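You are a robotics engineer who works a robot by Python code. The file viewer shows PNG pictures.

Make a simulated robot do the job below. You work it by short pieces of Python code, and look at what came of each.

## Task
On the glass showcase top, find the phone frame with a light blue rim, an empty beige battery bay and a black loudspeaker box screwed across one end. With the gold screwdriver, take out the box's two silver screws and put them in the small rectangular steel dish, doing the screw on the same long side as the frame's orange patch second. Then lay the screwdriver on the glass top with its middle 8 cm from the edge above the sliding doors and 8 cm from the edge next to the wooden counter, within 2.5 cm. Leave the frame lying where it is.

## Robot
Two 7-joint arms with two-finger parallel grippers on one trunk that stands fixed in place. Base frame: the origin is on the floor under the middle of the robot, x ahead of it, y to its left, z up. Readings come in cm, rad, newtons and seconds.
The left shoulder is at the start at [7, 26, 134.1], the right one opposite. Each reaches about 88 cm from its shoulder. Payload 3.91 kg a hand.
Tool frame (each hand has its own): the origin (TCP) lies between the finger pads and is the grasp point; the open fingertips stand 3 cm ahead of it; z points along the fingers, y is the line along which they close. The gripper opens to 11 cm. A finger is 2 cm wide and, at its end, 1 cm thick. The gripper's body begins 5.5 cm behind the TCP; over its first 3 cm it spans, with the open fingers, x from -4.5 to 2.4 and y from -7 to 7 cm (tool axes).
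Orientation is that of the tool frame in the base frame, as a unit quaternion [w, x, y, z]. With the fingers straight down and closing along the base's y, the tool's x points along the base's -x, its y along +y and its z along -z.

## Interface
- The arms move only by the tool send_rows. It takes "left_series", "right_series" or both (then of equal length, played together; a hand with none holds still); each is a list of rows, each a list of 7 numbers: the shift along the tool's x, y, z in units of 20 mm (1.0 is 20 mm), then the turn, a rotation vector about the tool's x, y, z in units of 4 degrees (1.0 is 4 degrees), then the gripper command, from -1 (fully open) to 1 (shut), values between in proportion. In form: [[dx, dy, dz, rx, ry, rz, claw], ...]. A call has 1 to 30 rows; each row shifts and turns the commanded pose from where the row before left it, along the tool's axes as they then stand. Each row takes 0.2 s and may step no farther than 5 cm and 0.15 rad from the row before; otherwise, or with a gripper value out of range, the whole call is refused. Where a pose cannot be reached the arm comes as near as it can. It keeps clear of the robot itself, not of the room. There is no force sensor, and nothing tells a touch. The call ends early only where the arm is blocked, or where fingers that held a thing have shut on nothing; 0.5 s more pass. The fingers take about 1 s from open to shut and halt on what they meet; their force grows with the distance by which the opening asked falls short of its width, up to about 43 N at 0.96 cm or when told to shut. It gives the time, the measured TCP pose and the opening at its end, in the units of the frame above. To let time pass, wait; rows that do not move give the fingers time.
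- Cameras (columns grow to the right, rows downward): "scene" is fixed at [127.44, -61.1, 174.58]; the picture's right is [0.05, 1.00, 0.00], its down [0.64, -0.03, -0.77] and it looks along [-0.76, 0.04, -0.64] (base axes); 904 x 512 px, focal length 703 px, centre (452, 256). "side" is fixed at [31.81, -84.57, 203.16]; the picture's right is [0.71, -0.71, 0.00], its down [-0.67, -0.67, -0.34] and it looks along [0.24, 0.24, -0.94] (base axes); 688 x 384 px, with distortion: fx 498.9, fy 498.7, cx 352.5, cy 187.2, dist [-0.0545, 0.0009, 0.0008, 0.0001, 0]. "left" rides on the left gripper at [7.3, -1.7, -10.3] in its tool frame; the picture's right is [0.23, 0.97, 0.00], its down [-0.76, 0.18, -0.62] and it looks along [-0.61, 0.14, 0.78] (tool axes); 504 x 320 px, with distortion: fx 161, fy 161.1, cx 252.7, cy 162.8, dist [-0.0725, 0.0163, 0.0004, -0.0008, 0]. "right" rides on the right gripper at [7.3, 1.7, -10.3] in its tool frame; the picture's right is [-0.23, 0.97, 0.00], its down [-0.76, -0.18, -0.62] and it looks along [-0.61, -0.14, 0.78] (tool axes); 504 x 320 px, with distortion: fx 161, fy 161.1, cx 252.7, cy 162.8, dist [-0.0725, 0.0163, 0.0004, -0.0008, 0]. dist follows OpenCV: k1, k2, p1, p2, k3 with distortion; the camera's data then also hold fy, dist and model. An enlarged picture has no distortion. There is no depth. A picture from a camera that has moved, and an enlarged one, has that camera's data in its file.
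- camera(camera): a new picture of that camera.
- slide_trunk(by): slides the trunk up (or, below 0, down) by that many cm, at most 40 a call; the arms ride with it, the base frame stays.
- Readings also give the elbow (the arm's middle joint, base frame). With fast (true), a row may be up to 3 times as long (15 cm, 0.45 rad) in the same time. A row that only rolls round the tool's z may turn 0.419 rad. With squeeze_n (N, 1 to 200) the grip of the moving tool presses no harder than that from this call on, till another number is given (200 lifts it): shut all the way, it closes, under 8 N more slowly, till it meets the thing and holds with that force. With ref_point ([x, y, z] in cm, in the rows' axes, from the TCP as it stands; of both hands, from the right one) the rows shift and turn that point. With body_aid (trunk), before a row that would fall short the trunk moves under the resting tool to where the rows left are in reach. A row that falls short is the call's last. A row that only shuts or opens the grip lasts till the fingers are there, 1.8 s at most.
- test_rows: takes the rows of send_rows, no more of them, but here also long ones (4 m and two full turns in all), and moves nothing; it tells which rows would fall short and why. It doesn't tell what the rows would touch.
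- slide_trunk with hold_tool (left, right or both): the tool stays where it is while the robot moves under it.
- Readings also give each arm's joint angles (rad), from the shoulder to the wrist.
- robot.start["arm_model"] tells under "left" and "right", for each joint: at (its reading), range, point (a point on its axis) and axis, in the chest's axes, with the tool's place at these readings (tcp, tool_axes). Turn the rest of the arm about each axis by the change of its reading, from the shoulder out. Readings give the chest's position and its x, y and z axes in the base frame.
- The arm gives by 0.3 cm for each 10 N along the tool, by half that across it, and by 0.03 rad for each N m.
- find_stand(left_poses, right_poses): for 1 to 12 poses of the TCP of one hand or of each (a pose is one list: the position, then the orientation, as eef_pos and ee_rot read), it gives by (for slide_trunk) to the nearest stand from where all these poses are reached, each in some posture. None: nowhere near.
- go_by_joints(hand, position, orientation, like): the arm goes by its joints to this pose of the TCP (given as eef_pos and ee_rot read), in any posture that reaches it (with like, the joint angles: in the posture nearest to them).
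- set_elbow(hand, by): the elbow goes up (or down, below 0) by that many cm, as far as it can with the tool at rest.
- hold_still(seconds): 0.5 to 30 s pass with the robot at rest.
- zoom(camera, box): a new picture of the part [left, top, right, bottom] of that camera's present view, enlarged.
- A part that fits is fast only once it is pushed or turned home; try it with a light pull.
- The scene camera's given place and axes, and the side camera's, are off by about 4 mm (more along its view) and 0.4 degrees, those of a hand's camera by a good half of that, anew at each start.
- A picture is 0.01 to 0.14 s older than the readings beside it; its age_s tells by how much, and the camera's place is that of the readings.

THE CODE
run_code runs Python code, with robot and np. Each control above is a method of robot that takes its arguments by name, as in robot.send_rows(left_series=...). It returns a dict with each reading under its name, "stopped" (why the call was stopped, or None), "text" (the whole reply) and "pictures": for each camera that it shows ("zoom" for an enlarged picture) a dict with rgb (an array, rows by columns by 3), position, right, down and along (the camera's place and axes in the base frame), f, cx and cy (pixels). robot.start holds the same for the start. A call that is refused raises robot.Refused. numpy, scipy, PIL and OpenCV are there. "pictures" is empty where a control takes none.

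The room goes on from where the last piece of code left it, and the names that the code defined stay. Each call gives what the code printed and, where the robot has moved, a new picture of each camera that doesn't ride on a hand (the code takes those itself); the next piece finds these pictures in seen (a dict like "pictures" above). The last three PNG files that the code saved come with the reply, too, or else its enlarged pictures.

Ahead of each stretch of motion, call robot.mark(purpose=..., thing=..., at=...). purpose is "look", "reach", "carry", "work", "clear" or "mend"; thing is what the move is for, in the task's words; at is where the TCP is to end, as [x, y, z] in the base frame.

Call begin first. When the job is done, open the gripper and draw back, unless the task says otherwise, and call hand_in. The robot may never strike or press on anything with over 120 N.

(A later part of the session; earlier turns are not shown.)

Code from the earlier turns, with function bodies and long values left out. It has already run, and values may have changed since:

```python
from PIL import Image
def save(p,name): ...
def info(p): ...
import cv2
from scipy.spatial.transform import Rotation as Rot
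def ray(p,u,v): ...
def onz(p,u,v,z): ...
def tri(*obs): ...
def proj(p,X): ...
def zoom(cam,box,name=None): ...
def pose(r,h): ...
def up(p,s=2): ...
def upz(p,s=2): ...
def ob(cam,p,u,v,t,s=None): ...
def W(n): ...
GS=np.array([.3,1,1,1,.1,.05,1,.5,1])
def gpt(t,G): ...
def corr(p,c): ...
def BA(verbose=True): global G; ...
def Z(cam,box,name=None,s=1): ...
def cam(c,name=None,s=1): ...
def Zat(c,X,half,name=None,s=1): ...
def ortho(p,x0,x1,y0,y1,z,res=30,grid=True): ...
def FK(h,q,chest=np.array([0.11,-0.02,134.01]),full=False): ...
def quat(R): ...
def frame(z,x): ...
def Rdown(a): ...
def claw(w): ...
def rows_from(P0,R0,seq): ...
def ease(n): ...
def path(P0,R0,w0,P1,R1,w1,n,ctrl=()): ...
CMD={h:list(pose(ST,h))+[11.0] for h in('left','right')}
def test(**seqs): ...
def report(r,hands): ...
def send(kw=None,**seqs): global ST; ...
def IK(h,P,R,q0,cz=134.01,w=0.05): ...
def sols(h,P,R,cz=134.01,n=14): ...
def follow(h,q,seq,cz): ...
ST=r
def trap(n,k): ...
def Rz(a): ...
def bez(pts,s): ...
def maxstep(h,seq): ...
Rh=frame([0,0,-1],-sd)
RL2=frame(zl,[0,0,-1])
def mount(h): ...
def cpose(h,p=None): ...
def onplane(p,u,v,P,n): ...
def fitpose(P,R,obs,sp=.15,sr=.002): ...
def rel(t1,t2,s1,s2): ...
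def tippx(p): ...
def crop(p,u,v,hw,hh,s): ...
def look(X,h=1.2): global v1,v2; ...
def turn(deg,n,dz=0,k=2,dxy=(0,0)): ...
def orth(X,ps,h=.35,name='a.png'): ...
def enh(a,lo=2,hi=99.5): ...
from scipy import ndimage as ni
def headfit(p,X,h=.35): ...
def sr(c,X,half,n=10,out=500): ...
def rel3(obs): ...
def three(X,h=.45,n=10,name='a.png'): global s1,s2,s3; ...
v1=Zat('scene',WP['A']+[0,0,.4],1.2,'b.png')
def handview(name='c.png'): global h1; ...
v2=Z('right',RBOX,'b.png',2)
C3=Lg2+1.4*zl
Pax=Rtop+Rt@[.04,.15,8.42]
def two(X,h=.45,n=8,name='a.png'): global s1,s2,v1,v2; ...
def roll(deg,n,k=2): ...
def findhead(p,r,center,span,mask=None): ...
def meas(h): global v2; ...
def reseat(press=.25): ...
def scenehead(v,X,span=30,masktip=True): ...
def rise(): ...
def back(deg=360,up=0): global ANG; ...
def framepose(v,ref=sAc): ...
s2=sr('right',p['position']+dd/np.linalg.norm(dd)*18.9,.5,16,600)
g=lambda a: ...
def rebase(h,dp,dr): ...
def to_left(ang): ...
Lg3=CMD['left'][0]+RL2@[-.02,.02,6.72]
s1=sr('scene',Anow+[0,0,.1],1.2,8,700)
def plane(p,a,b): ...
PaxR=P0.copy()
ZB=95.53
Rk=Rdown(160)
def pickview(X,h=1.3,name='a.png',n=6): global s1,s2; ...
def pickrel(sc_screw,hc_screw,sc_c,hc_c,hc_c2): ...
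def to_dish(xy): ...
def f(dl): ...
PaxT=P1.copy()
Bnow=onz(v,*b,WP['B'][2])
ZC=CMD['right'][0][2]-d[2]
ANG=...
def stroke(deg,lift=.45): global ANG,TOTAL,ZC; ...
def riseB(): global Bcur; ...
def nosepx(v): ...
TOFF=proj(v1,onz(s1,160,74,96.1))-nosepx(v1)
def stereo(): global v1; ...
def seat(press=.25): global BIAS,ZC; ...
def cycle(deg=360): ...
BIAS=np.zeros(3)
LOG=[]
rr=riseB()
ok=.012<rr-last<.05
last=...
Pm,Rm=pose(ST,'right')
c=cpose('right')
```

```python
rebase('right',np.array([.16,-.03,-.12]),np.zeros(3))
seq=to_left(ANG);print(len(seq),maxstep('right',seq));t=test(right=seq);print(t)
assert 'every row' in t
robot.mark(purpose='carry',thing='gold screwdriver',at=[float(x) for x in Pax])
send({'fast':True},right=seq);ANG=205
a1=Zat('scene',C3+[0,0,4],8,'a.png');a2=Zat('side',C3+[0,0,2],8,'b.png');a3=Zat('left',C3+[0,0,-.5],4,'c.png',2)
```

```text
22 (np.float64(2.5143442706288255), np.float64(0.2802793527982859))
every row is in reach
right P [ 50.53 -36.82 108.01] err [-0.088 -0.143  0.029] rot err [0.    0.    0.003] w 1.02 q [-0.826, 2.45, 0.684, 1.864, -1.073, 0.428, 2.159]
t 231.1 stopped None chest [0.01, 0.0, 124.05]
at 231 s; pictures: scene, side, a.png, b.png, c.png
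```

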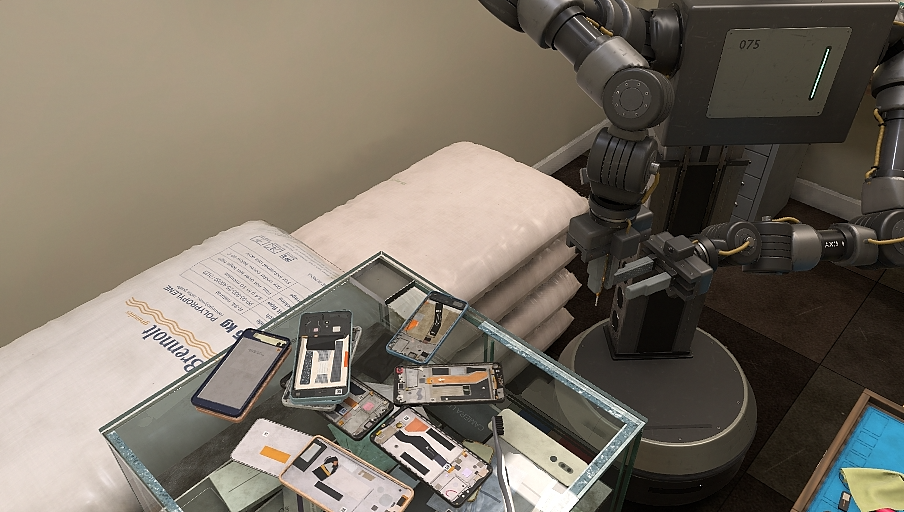

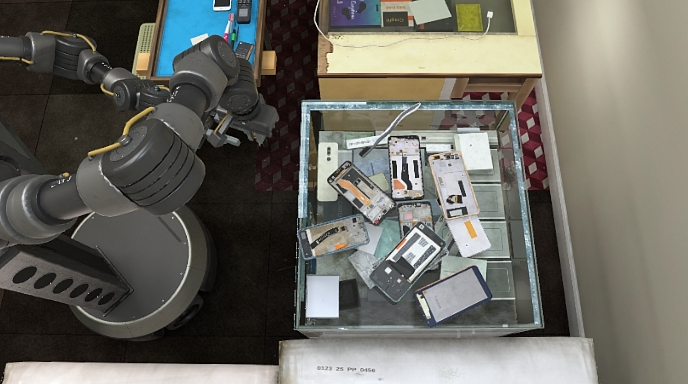

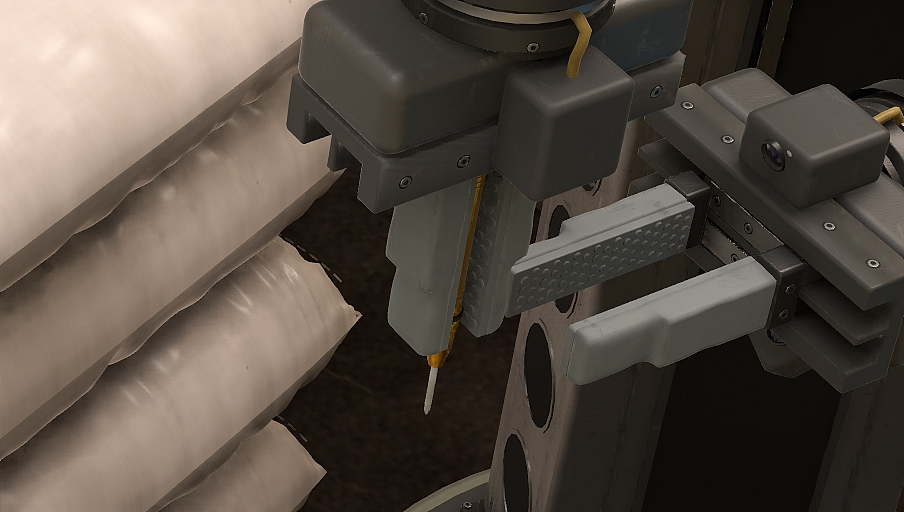

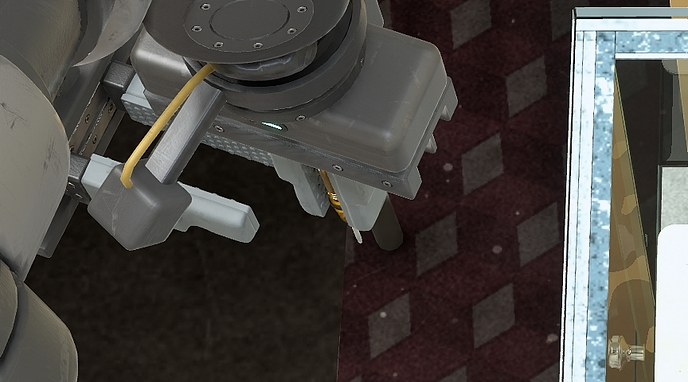

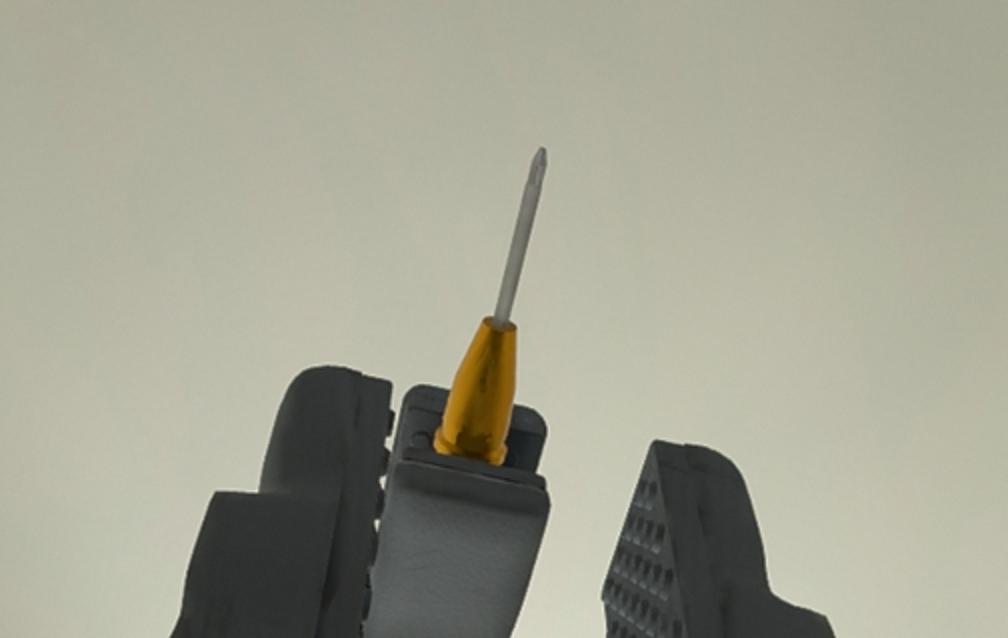

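```python
cL=cpose('left');cR=cpose('right')
ts,e=tri((a1,426,415),(a2,360,243));print(ts,e)
tl,e=tri((a1,426,415),(a3,543,147));print(tl,e)
t3,e=tri((a1,426,415),(a2,360,243),(a3,543,147));print(t3,e)
for X in(ts,tl,t3):print(cL[1].T@(X-cL[0]), cR[1].T@(X-cR[0]))
print(cL[0],CMD['left'][0],cR[0])
ft=cR[0]+cR[1]@[0,0,3];print('right fingertips in left',cL[1].T@(ft-cL[0]))
nb,e=tri((a1,434,368),(a3,501,323));print('nose',cL[1].T@(nb-cL[0]),e)
```

```text
[ 50.524 -36.656 100.82 ] [0.022364729739039482, 0.022364729739045824]
[ 50.682 -36.755 101.049] [0.0631535500125062, 0.06315355001251038]
[ 50.564 -36.686 100.972] [0.09166595579734774, 0.06779782765463341, 0.08879491386112172]
[ 2.602 -0.127  6.777] [0.113 0.124 7.064]
[ 2.374 -0.025  6.933] [ 0.012 -0.033  6.835]
[ 2.45  -0.103  6.821] [0.089 0.079 6.912]
[ 47.788 -30.45  103.412] [ 47.727 -30.315 103.52 ] [ 50.686 -36.73  107.884]
right fingertips in left [-1.462 -0.019  6.913]
nose [0.155 0.016 7.006] [0.10359830748756489, 0.10359830748756904]
at 231 s; pictures: none, as the robot has not moved
```

```python
L0=CMD['left'][0].copy()
Lg4=L0+RL2@np.array([-.2,-.04,5.5])
robot.mark(purpose='reach',thing='gold screwdriver',at=[float(x) for x in Lg4])
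send(left=path(L0,RL2,2.6,Lg4,RL2,2.0,7))
a1=Zat('scene',C3+[0,0,1],4,'a.png');a2=Zat('side',C3+[0,0,0],5,'b.png');a3=Zat('left',C3+[0,0,-.5],4,'c.png',2)
cL=cpose('left');cR=cpose('right');ft=cR[0]+cR[1]@[0,0,3];print('right fingertips in left',cL[1].T@(ft-cL[0]), cL[1].T@(t3-cL[0]))
```

```text
left P [ 49.98 -35.43 103.74] err [-0.035 -0.113  0.02 ] rot err [0.001 0.001 0.   ] w 2.04 q [0.845, -0.305, -1.335, 1.23, 0.098, -0.272, 0.728]
t 232.9 stopped None chest [-0.0, 0.0, 124.05]
right fingertips in left [-1.335 -0.045  1.299] [ 2.67  -0.021  1.288]
at 233 s; pictures: scene, side, a.png, b.png, c.png
```

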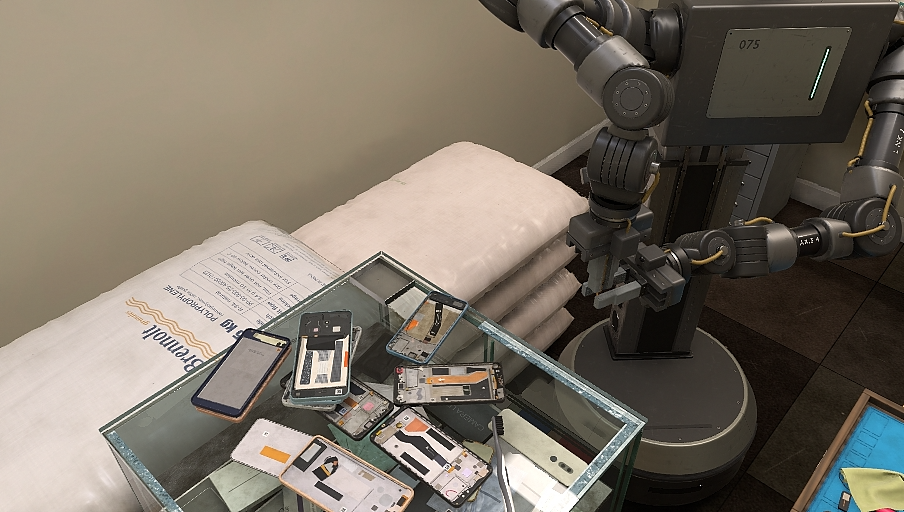

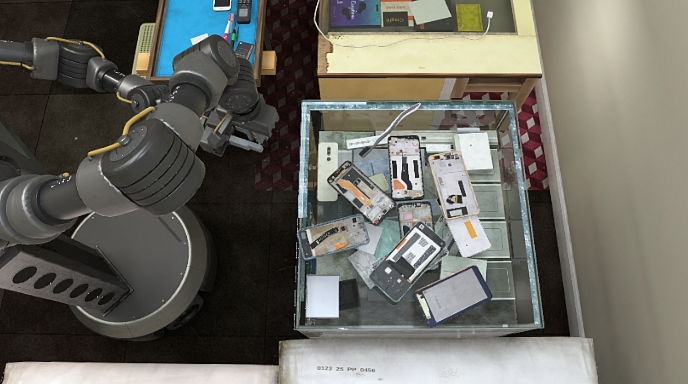

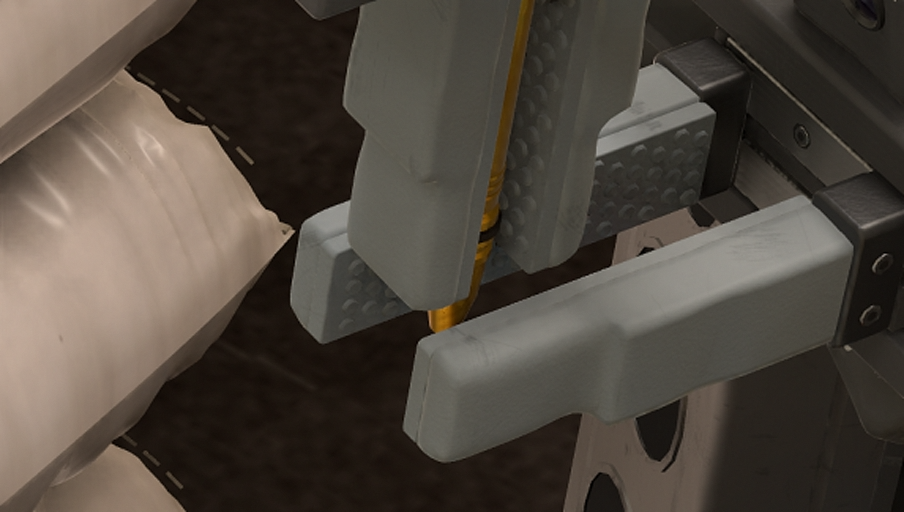

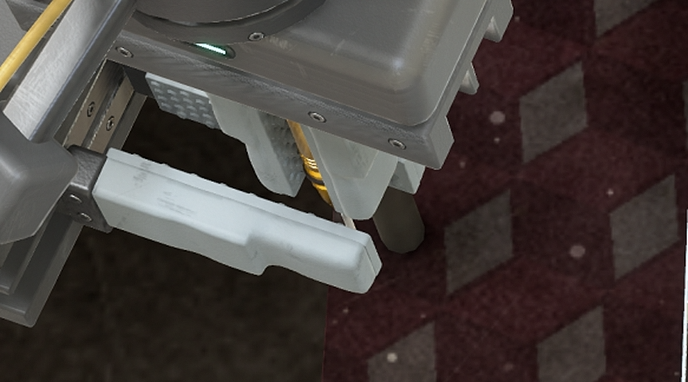

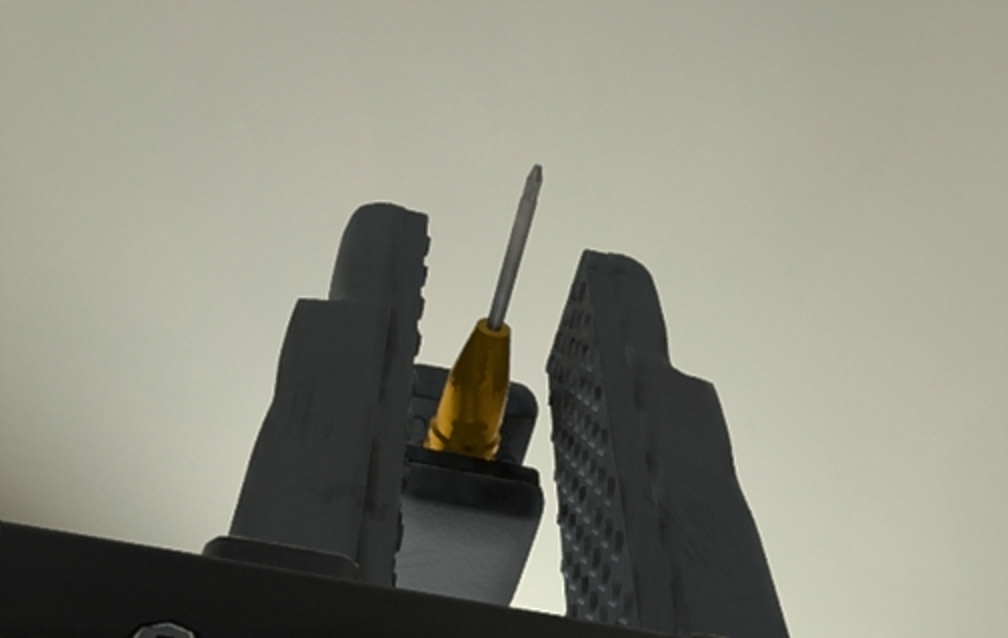

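```python
for uv in[(538,165),(492,325),(462,440)]:
    o,d=ray(a3,*uv);ol=cL[1].T@(o-cL[0]);dl=cL[1].T@d
    for zz in(1.3,1.4):print(uv,ol+dl*(zz-ol[2])/dl[2])
```

```text
(538, 165) [ 2.481 -0.059  1.3  ]
(538, 165) [ 2.442 -0.045  1.4  ]
(492, 325) [ 0.315 -0.084  1.3  ]
(492, 325) [ 0.258 -0.07   1.4  ]
(462, 440) [-1.543 -0.064  1.3  ]
(462, 440) [-1.616 -0.05   1.4  ]
at 233 s; pictures: none, as the robot has not moved
```

```python
L0=CMD['left'][0].copy();Lg4=L0+RL2@np.array([-.13,-.04,0])
send(left=[(Lg4,RL2,1.5),(Lg4,RL2,0),(Lg4,RL2,0)])
print(ST['right_grip_width'])
a1=Zat('scene',C3+[0,0,1],4,'a.png');a2=Zat('side',C3+[0,0,0],5,'b.png');a3=Zat('left',C3+[0,0,-.5],4,'c.png',2)
cL=cpose('left');cR=cpose('right');ft=cR[0]+cR[1]@[0,0,3];print('right fingertips in left',cL[1].T@(ft-cL[0]), cL[1].T@(t3-cL[0]))
```

```text
left P [ 49.82 -35.34 103.77] err [-0.159 -0.006 -0.08 ] rot err [-0.    -0.    -0.001] w 0.63 q [0.859, -0.3, -1.356, 1.237, 0.11, -0.279, 0.749]
t 233.8 stopped None chest [-0.0, -0.01, 124.09]
1.02
right fingertips in left [-1.249 -0.048  1.532] [ 2.808 -0.028  1.501]
at 234 s; pictures: scene, side, a.png, b.png, c.png
```

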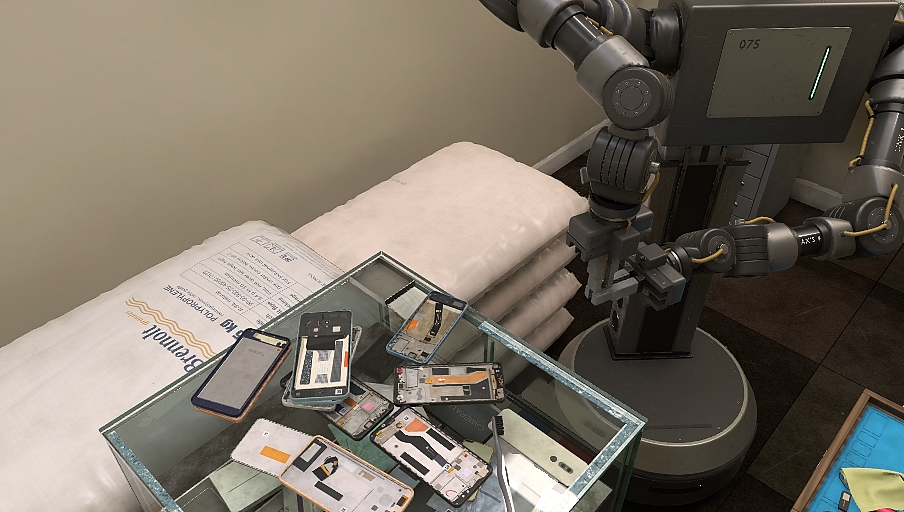

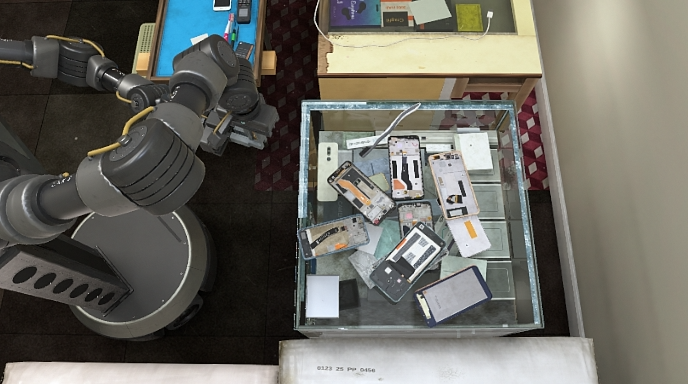

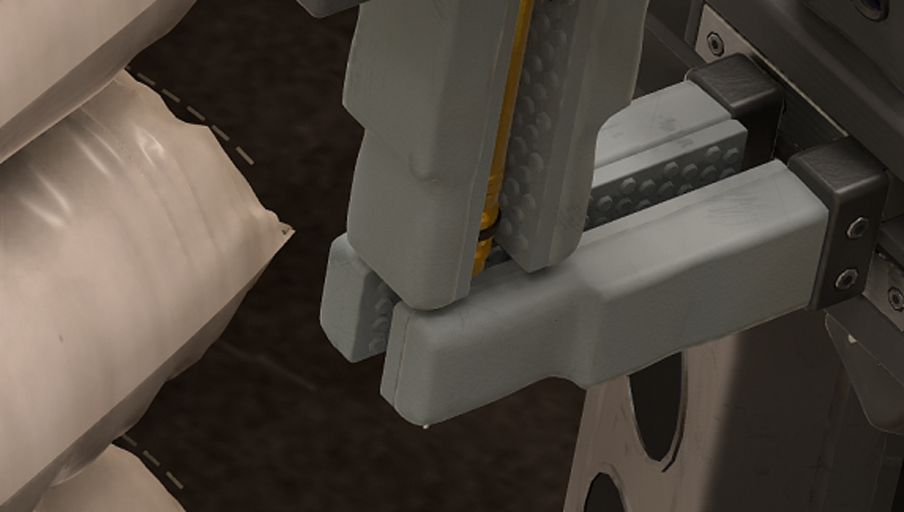

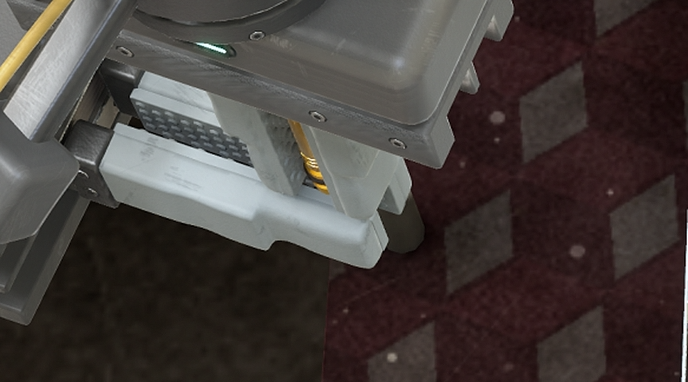

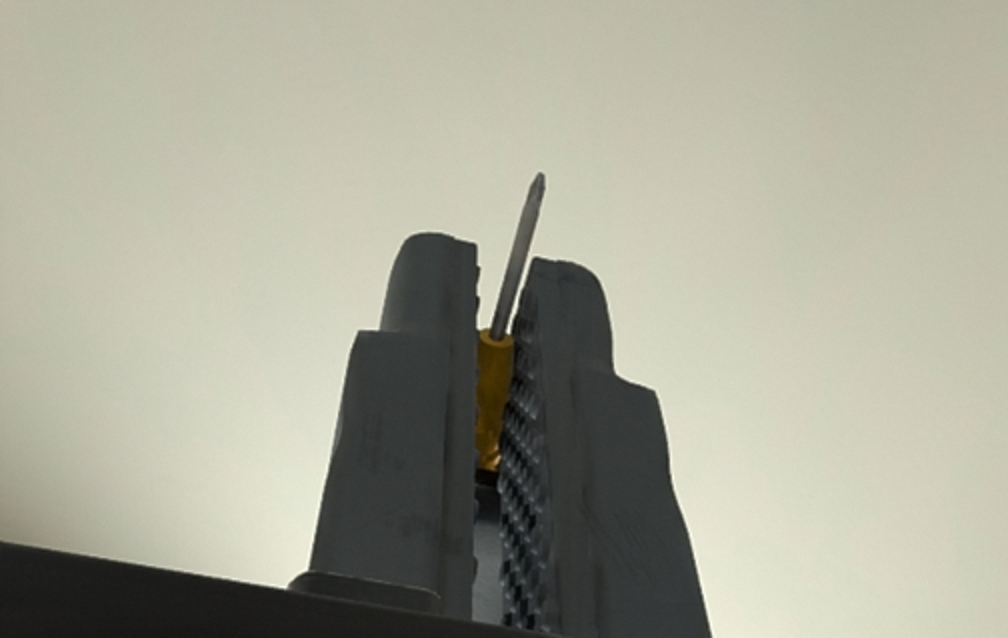

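```python
P0=CMD['right'][0].copy()
robot.mark(purpose='clear',thing='gold screwdriver',at=[float(x) for x in P0+Rh[:,0]*3.4+[0,0,.9]])
send(right=[(P0,Rh,2.0)])
print(ST['left_grip_width'])
a1=Zat('scene',C3+[0,0,4],7,'a.png')
XB=np.array([Bcur[0],Bcur[1],95.74])
w1=sr('scene',XB,1.0,8,600);w2=sr('side',XB,1.0,8,600)
Image.fromarray(np.hstack([g(w1['rgb']),g(w2['rgb'])])).save('b.png')
w3=Zat('side',XB+[-1,-2,0],8,'c.png')
```

```text
right P [ 50.48 -36.82 108.04] err [-0.138 -0.143  0.059] rot err [-0.     0.002 -0.005] w 2.0 q [-0.826, 2.449, 0.682, 1.864, -1.073, 0.428, 2.166]
t 234.6 stopped None chest [0.01, -0.01, 124.09]
0.63
at 235 s; pictures: scene, side, a.png, b.png, c.png
```

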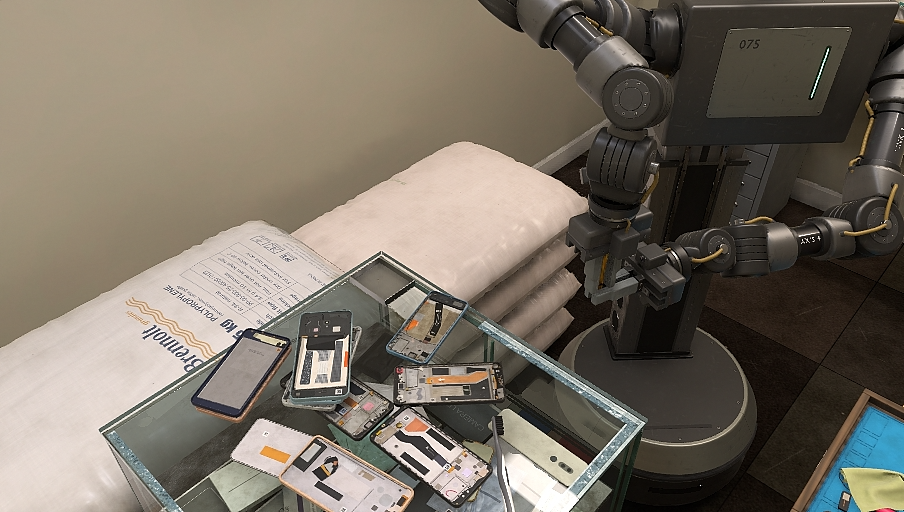

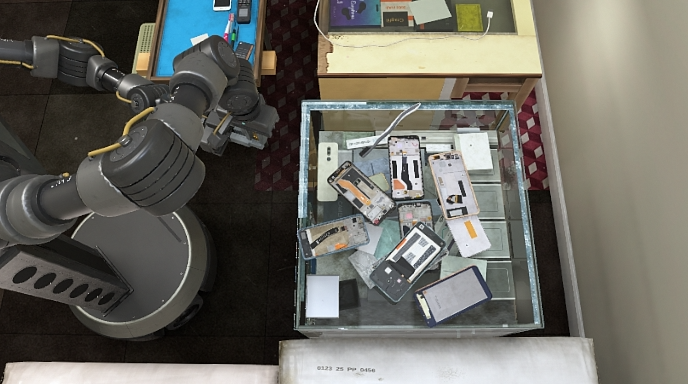

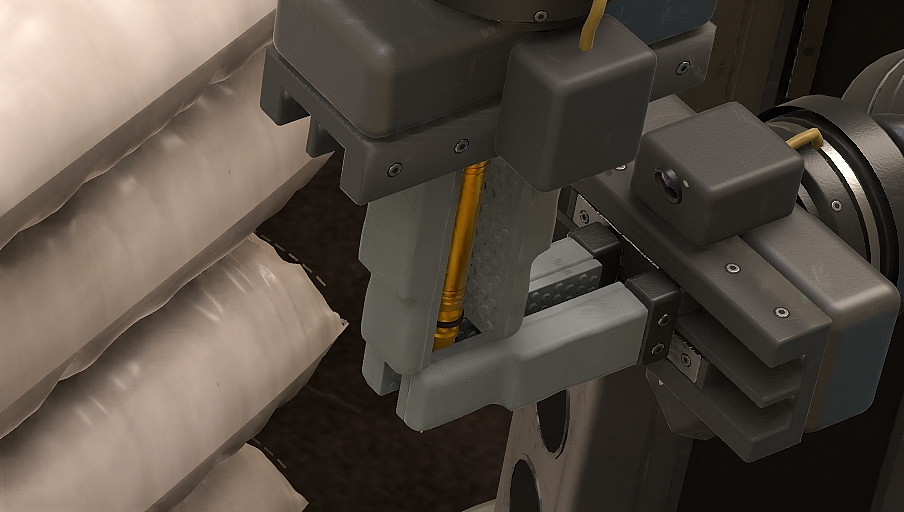

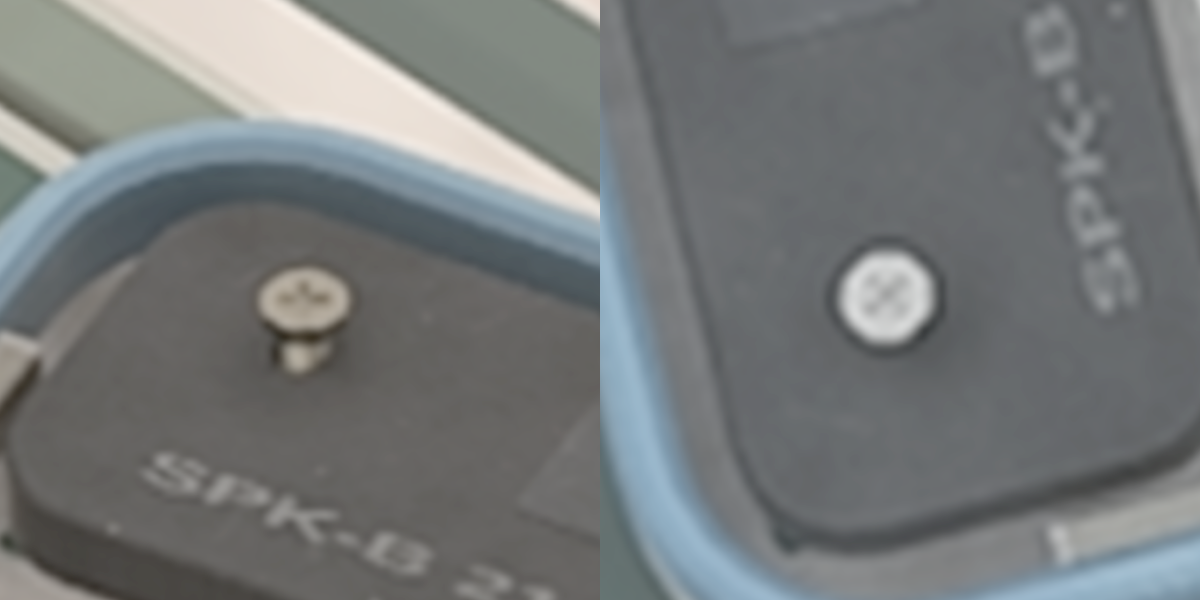

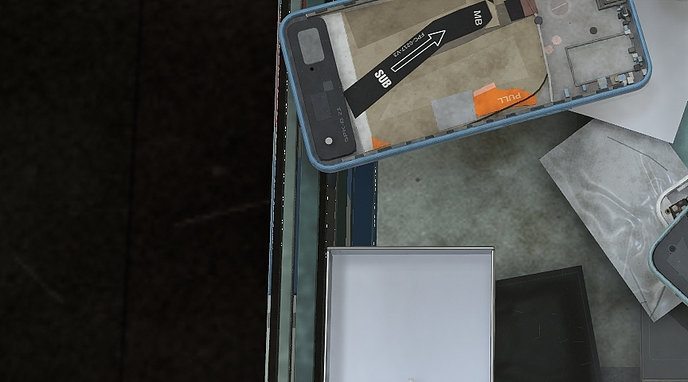

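```python
SB,e=tri((w1,305,297),(w2,287,297));print('screw B head',SB,e)
w1=sr('scene',XB,1.8,10,800);w2=sr('side',XB,1.8,10,800)
Image.fromarray(np.hstack([g(w1['rgb']),g(w2['rgb'])])).save('b.png')
```

```text
screw B head [ 41.424 -60.949  95.737] [0.011061647129898928, 0.011061647129871077]
at 235 s; pictures: b.png
```

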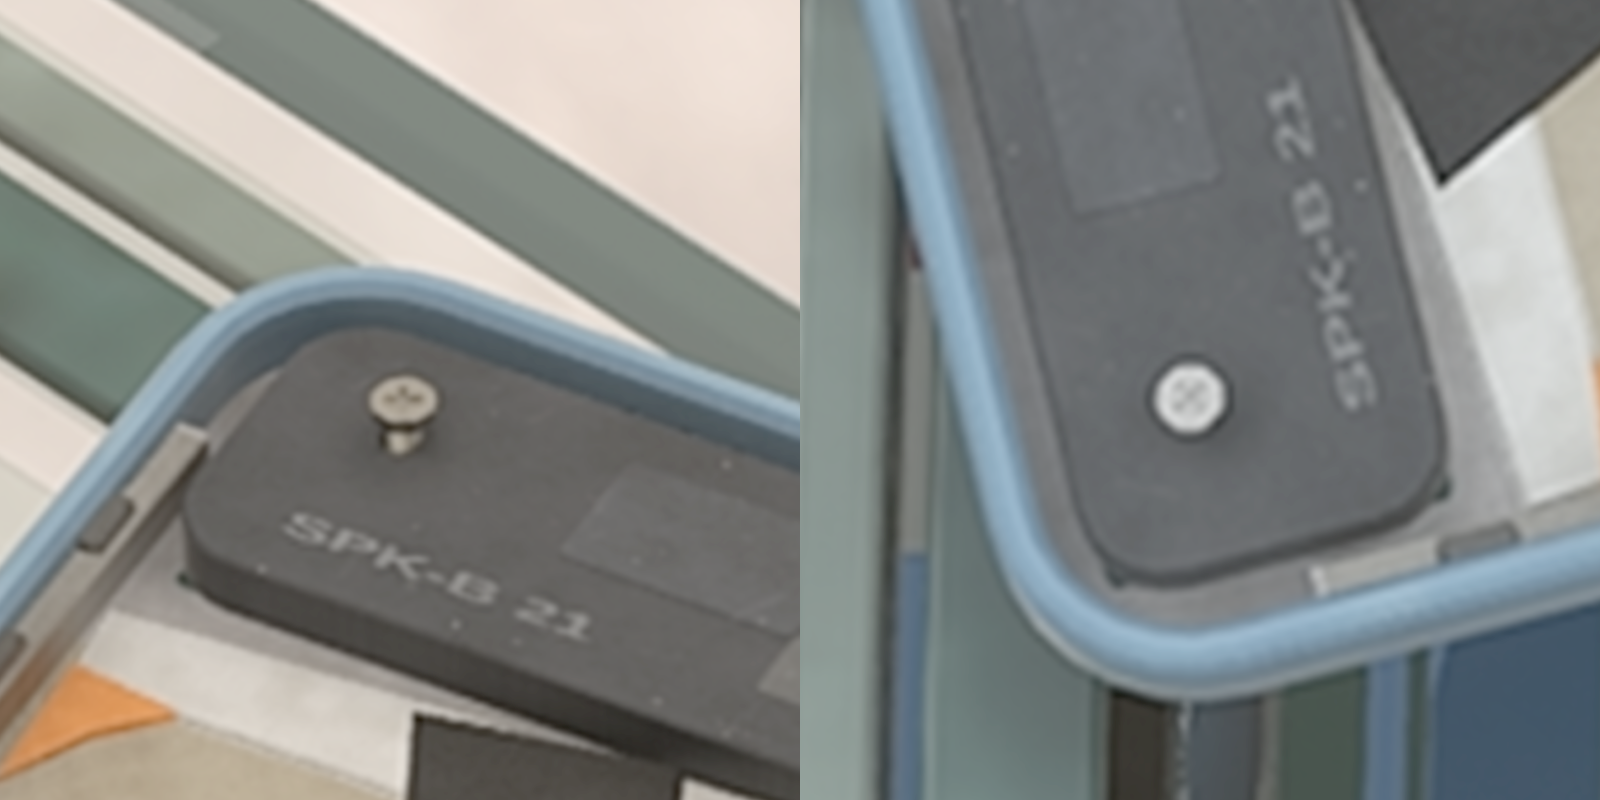

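```python
for nm,a,b in[('speck1',(726,464),(211,150)),('speck2',(657,701),(561,186)),('clip corner',(131,507),(641,541)),('clip c2',(97,548),(716,523)),('rail corner',(207,436),(513,566)),('sticker',(561,551),(421,178))]:
    print(nm,tri((w1,*a),(w2,*b)))
# end rim inner top edge
for z in(95.45,95.5,95.55,95.6,95.65,95.7):
    p1=onz(w1,500,338,z);p2=onz(w1,790,456,z);q1=onz(w2,100,30,z);q2=onz(w2,222,480,z)
    d=(q1-q2)/np.linalg.norm(q1-q2);n=np.array([-d[1],d[0],0]);print(z,(p1-q1)@n,(p2-q1)@n,np.degrees(np.arctan2(d[1],d[0])),(SB-q1)@n)
ims=[]
for z in(95.5,95.6,95.7):
    o1=ortho(w1,39.9,42.7,-62.4,-59.6,z,170,False);o2=ortho(w2,39.9,42.7,-62.4,-59.6,z,170,False)
    ims.append(g(((o1.astype(float)+o2)/2)))
Image.fromarray(np.hstack(ims)).save('a.png')
```

```text
speck1 (array([ 41.658, -59.5  ,  95.498]), [0.01763310511458013, 0.017633105114567185])
speck2 (array([ 42.664, -60.215,  94.86 ]), [0.3683484675344036, 0.36834846753441347])
clip corner (array([ 41.795, -62.176,  95.46 ]), [0.022201766230289185, 0.022201766230308884])
clip c2 (array([ 42.085, -62.346,  95.481]), [0.007327470622868012, 0.00732747062289083])
rail corner (array([ 41.312, -61.836,  95.431]), [0.014611362058505833, 0.014611362058507457])
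sticker (array([ 42.234, -60.266,  95.527]), [0.008266613893731413, 0.008266613893710292])
95.45 -0.02902318023249393 -0.14638679550992365 61.522402791453075 -0.8385343627075046
95.5 -0.07508117272231267 -0.1923711267942661 61.522402791453295 -0.8367823999601003
95.55 -0.12113916521213397 -0.238355458078626 61.52240279145333 -0.8350304372127022
95.6 -0.16719715770196794 -0.2843397893629678 61.522402791453295 -0.8332784744653009
95.65 -0.21325515019180097 -0.33032412064731914 61.52240279145317 -0.831526511717899
95.7 -0.25931314268162564 -0.37630845193166657 61.52240279145322 -0.8297745489705008
at 235 s; pictures: a.png
```

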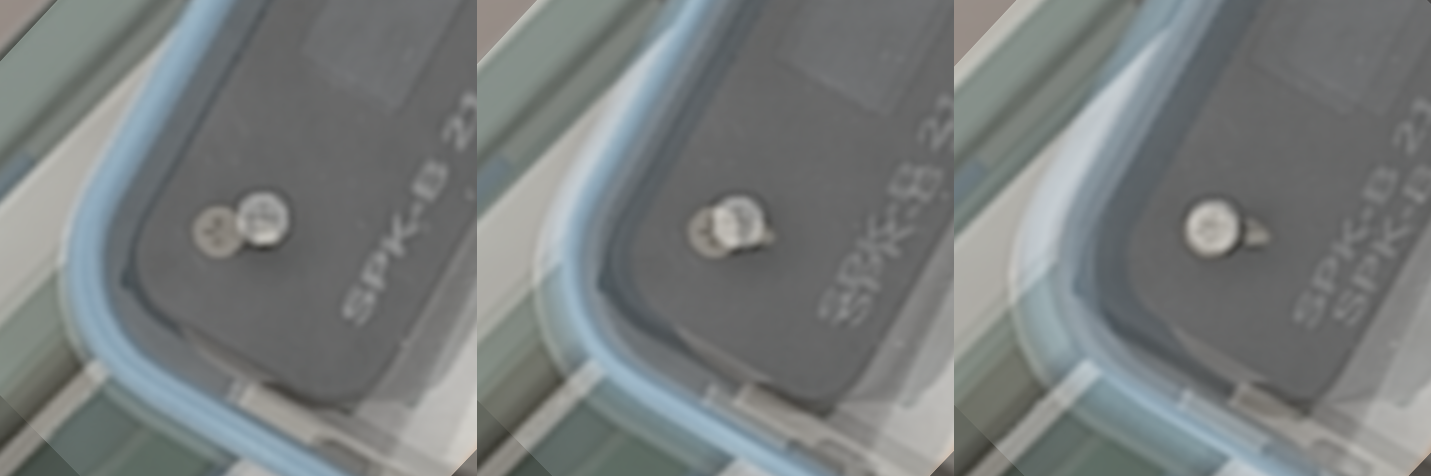

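```python
P0=CMD['right'][0].copy();ex=Rh[:,0]
Pk=np.array([SB[0],SB[1],ZB+3.02+.55])-Rk[:,0]*.42
out=[(P0+ex*a+[0,0,b],Rh,2.0) for a,b in[(.1,.3),(.8,.6),(2,.8),(3.4,.9)]]
E=out[-1][0];n=16
ss=[1-(1-(i+1)/n)**1.8 for i in range(n)]
pts=[E,E+ex*4.5+[0,0,.3],Pk+[0,5,11.5],Pk+[0,0,3.5],Pk]
rest=[(bez(pts,s),Rz(np.radians(-45)*min(1,max(0,(s-.15)/.75)))@Rh,2.0-.7*min(1,max(0,(s-.3)/.4))) for s in ss]
rest[-1]=(Pk,Rk,1.3)
rest=[(a,b,2.0 if c>1.7 else 1.3) for a,b,c in rest]
seq=out+rest
print([(round(float(np.linalg.norm((a-P0)[:2])),1),round(float(a[2]-P0[2]),1)) for a,b,c in seq],maxstep('right',seq))
t=test(right=seq);print(t)
```

```text
[(0.1, 0.3), (0.8, 0.6), (2.0, 0.8), (3.4, 0.9), (5.7, 1.1), (8.5, 1.1), (11.6, 0.9), (14.6, 0.4), (17.5, -0.5), (19.9, -1.5), (21.8, -2.6), (23.2, -3.8), (24.3, -4.9), (25.0, -6.0), (25.5, -6.8), (25.7, -7.6), (25.9, -8.1), (25.9, -8.5), (26.0, -8.8), (26.0, -8.9)] (np.float64(3.421847048115389), np.float64(0.10283389195629486))
every row is in reach
at 235 s; pictures: scene, side
```

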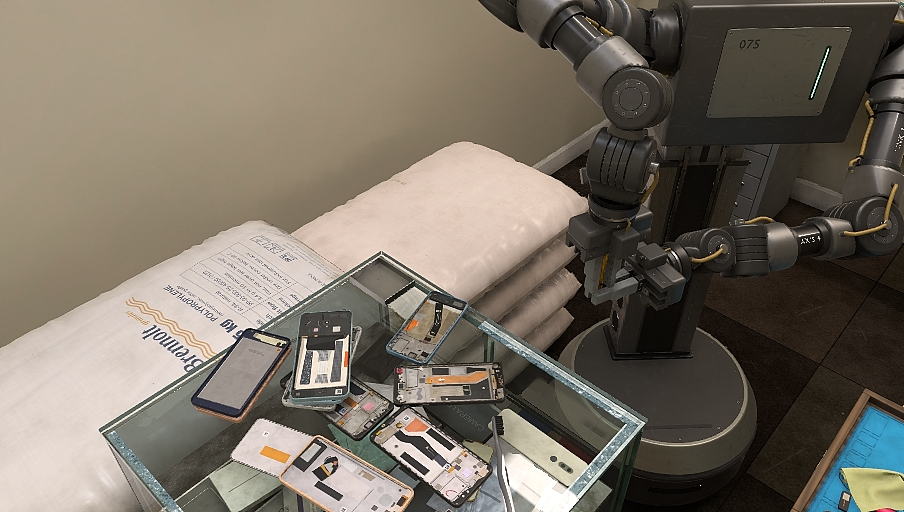

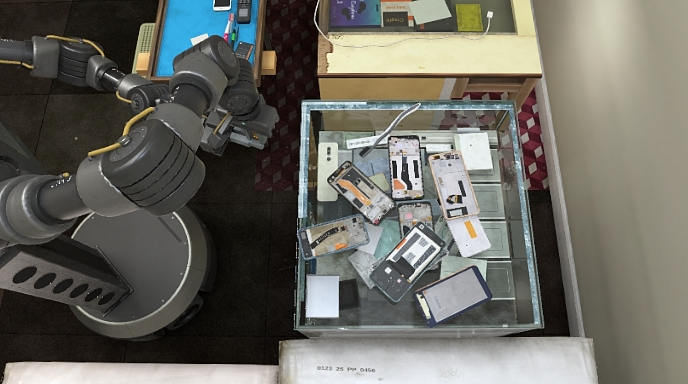

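```python
robot.mark(purpose='reach',thing='second silver screw (orange side)',at=[float(x) for x in Pk-[0,0,.55]])
send(right=seq);print(ST['left_grip_width'])
pickview(SB,1.6)
```

```text
right P [ 41.77 -61.05  99.08] err [-0.049  0.043 -0.02 ] rot err [ 0.004 -0.003 -0.001] w 1.34 q [-0.689, 1.977, 0.305, 1.635, -1.124, 0.286, 2.248]
t 238.9 stopped None chest [0.04, -0.02, 123.87]
0.63
at 239 s; pictures: scene, side, a.png
```

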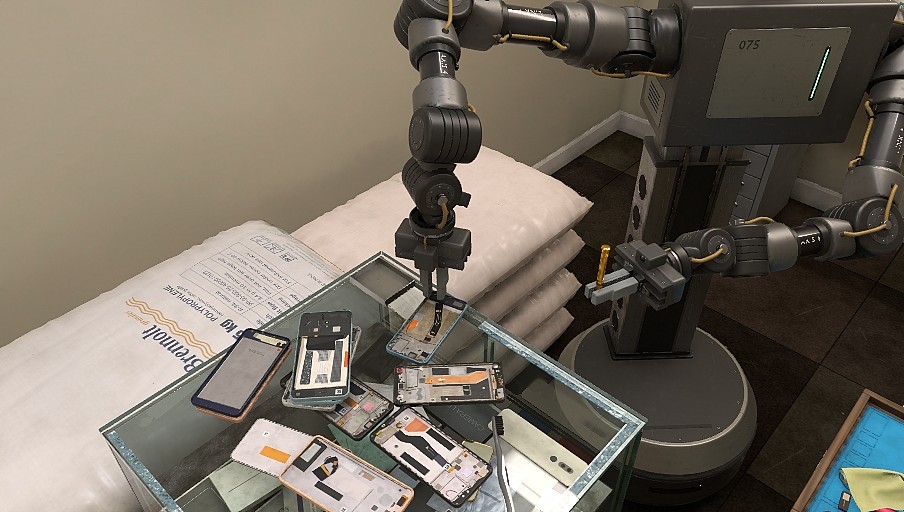

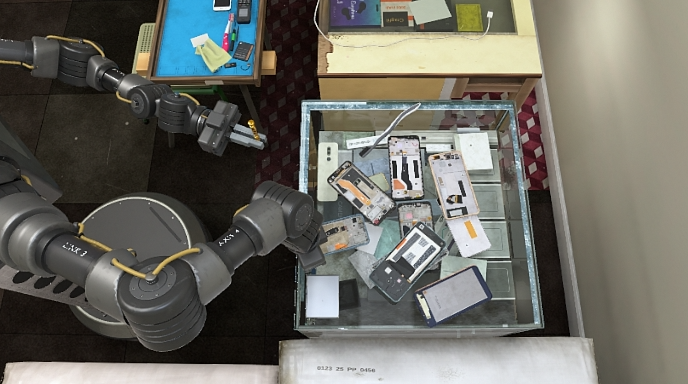

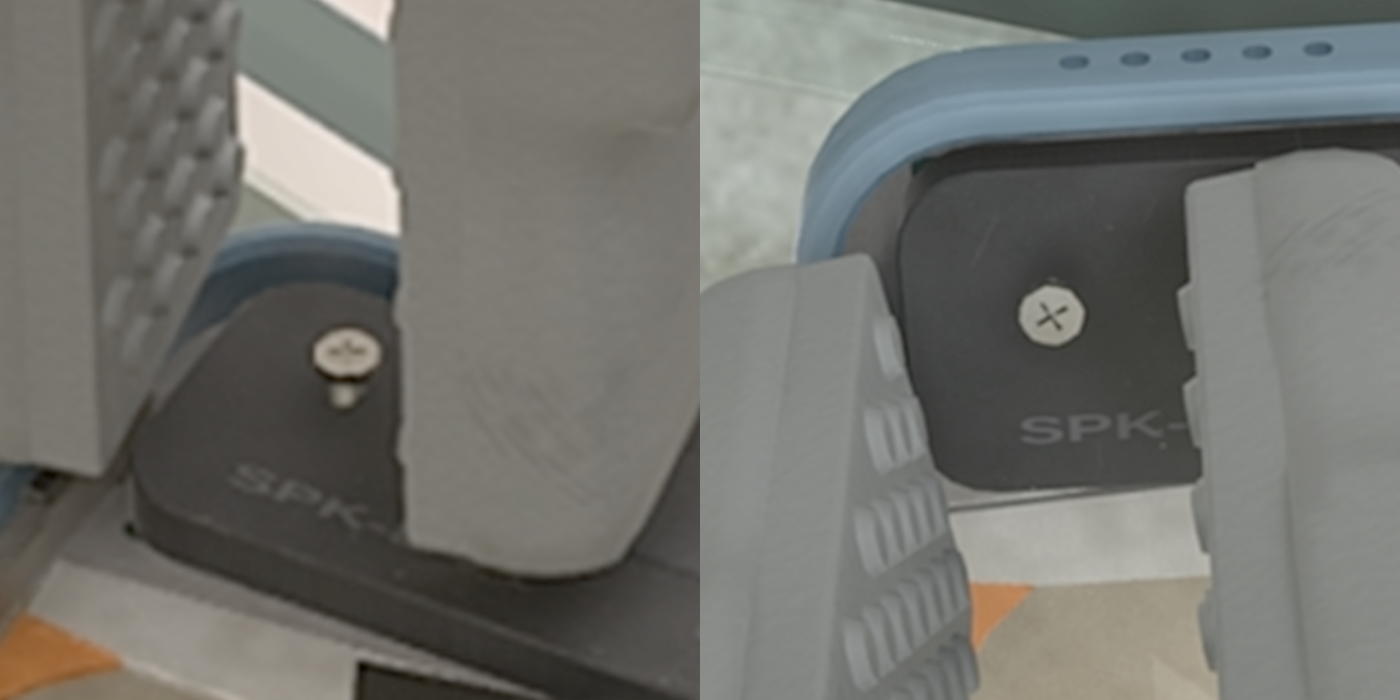

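```python
for sc in[(237,207),(234,218),(240,195)]:
    v=pickrel((347,351),(351,315),sc,(168,254),(486,186))
c=cpose('right');print(c[0],c[1].T@(SB-c[0]))
S,e=tri((s1,347,351),(s2,351,315));print(S,c[1].T@(S-c[0]))
for z in(96.0,96.1,96.2):
    k1=onz(s1,100,474,z);k2=onz(s1,408,545,z);k3=onz(s1,237,207,z);print(z,c[1].T@(k1-c[0]),c[1].T@(k2-c[0]),c[1].T@(k3-c[0]))
```

```text
screw from the pads front-edge middle (tool) [-0.574 -0.027  0.188] gap 1.4862477360069832 [0.028109322946751645, 0.028109322946773412] [0.037433968040224384, 0.03743396804024051] tips over box 0.3977730905896868
screw from the pads front-edge middle (tool) [-0.551 -0.022  0.138] gap 1.4911191215062336 [0.028109322946751645, 0.028109322946773412] [0.036967696285731697, 0.03696769628572121] tips over box 0.3476188716259747
screw from the pads front-edge middle (tool) [-0.599 -0.033  0.242] gap 1.4815596695033164 [0.028109322946751645, 0.028109322946773412] [0.03854324335860354, 0.038543243358602285] tips over box 0.4522706485685921
[ 41.83  -61.1    98.847] [ 0.43  -0.008  3.111]
[ 41.413 -60.936  95.711] [0.445 0.    3.137]
96.0 [-0.963 -0.724  2.844] [-0.979  0.755  2.849] [ 0.915 -0.716  2.846]
96.1 [-1.063 -0.686  2.744] [-1.079  0.791  2.749] [ 0.813 -0.679  2.746]
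96.2 [-1.163 -0.649  2.644] [-1.179  0.827  2.649] [ 0.711 -0.641  2.646]
at 239 s; pictures: none, as the robot has not moved
```

```python
P0=CMD['right'][0].copy();P1=P0+Rk@np.array([0,-.015,.42])
send(right=[(P0+(P1-P0)*s,Rk,1.3) for s in(.45,.8,1)])
pickview(SB,1.6);c=cpose('right');print(c[0],c[1].T@(SB-c[0]))
```

```text
right P [ 41.88 -61.09  98.76] err [0.066 0.017 0.08 ] rot err [ 0.002 -0.    -0.001] w 1.35 q [-0.703, 1.979, 0.305, 1.63, -1.114, 0.284, 2.248]
t 239.8 stopped None chest [0.01, 0.03, 123.88]
[ 41.948 -61.124  98.603] [ 0.551 -0.026  2.866]
at 240 s; pictures: scene, side, a.png
```

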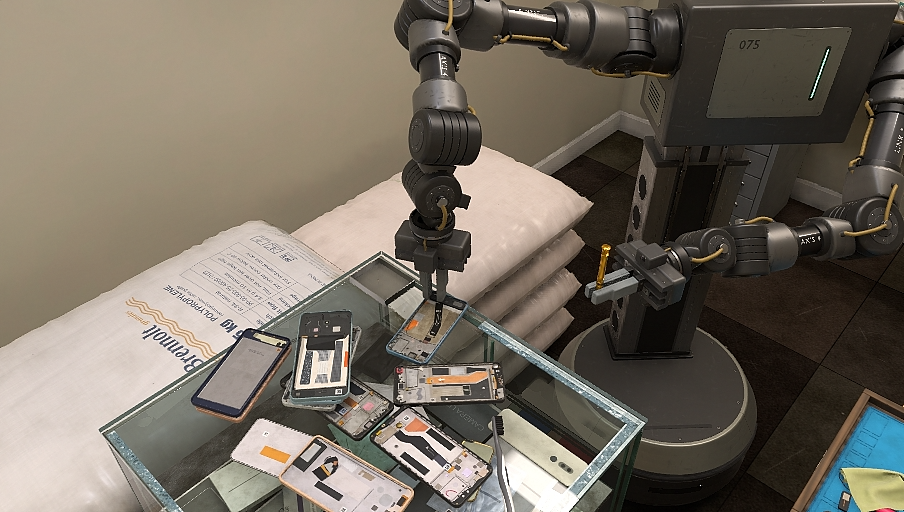

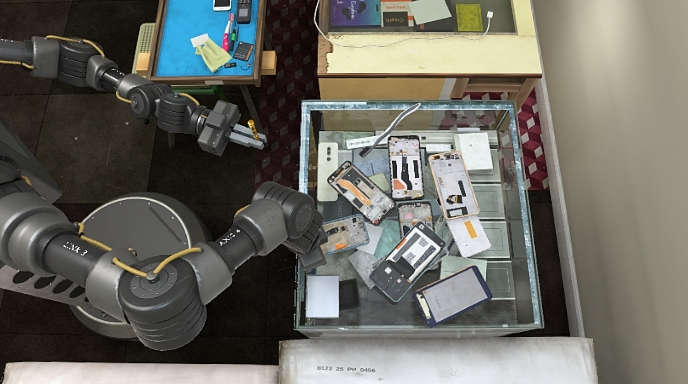

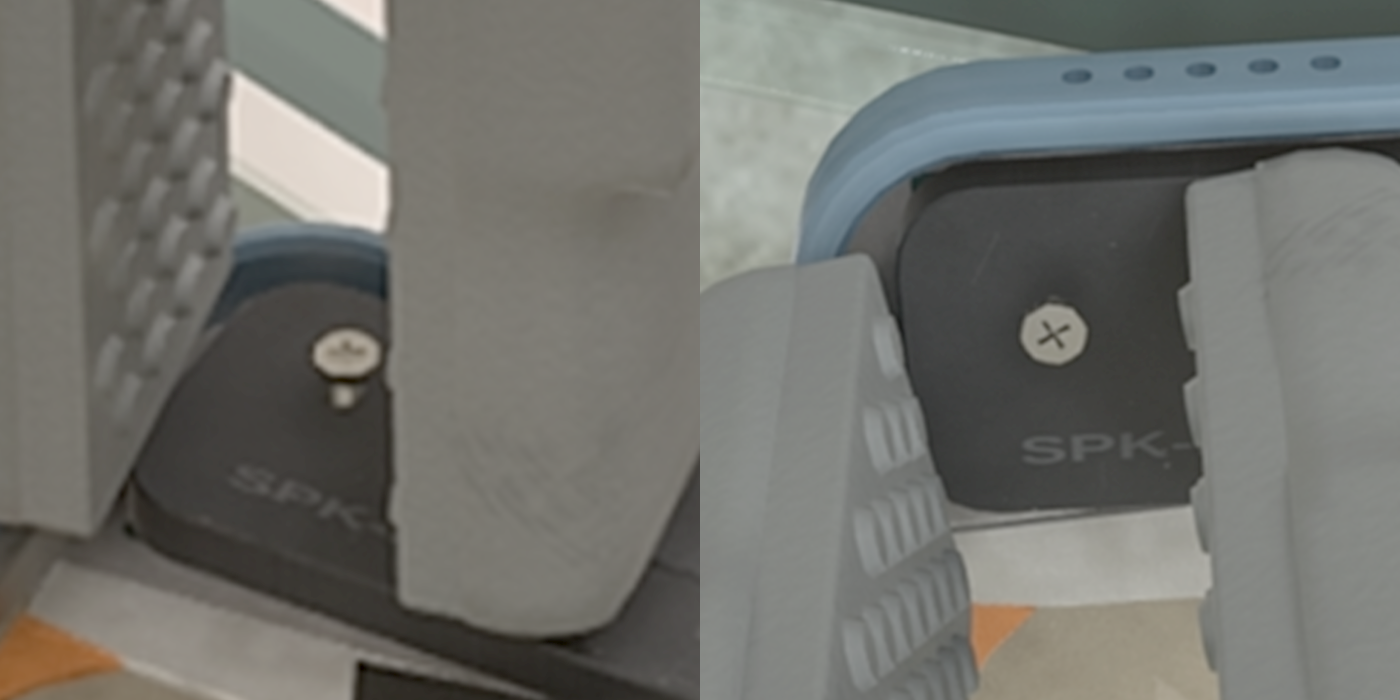

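```python
for sc in[(227,268),(225,276),(229,258)]:
    v=pickrel((347,351),(354,334),sc,(168,254),(486,186))
S,e=tri((s1,347,351),(s2,354,334));print(S,c[1].T@(S-c[0]))
for z in(95.6,95.7,95.8):
    k1=onz(s1,91,535,z);k2=onz(s1,399,606,z);k3=onz(s1,227,268,z);print(z,c[1].T@(k1-c[0]),c[1].T@(k2-c[0]),c[1].T@(k3-c[0]))
print(GS,G)
```

```text
screw from the pads front-edge middle (tool) [-0.506 -0.003 -0.142] gap 1.4994968676531426 [0.03902302923347612, 0.039023029233471826] [0.04834108064168068, 0.04834108064169062] tips over box 0.06844878507195687
screw from the pads front-edge middle (tool) [-0.489  0.001 -0.178] gap 1.5026202979613112 [0.03902302923347612, 0.039023029233471826] [0.04759461079025734, 0.04759461079026912] tips over box 0.032081026448287836
screw from the pads front-edge middle (tool) [-0.527 -0.007 -0.096] gap 1.4967397093118568 [0.03902302923347612, 0.039023029233471826] [0.05037596269757117, 0.050375962697574] tips over box 0.11353122516251005
[ 41.485 -60.926  95.774] [0.502 0.018 2.83 ]
95.6 [-0.837 -0.797  3.001] [-0.851  0.686  3.006] [ 1.04  -0.793  3.001]
95.7 [-0.936 -0.759  2.901] [-0.951  0.721  2.906] [ 0.938 -0.755  2.901]
95.8 [-1.036 -0.722  2.801] [-1.05   0.757  2.806] [ 0.836 -0.718  2.801]
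[0.3  1.   1.   1.   0.1  0.05 1.   0.5  1.  ] [ 2.247  2.521  4.594 -6.248  0.976  3.024  0.547  1.724 -4.765]
at 240 s; pictures: none, as the robot has not moved
```

```python
P0=CMD['right'][0].copy();P1=P0+Rk@np.array([0.03,0,.14])
send(right=[(P1,Rk,1.3)])
pickview(SB,1.6);c=cpose('right');print(c[0],c[1].T@(SB-c[0]))
```

```text
right P [ 41.87 -61.09  98.76] err [0.084 0.007 0.22 ] rot err [ 0.002 -0.    -0.001] w 1.34 q [-0.703, 1.979, 0.305, 1.63, -1.114, 0.283, 2.248]
t 240.2 stopped None chest [0.02, 0.03, 123.88]
[ 41.94  -61.128  98.597] [ 0.547 -0.017  2.86 ]
at 240 s; pictures: scene, side, a.png
```

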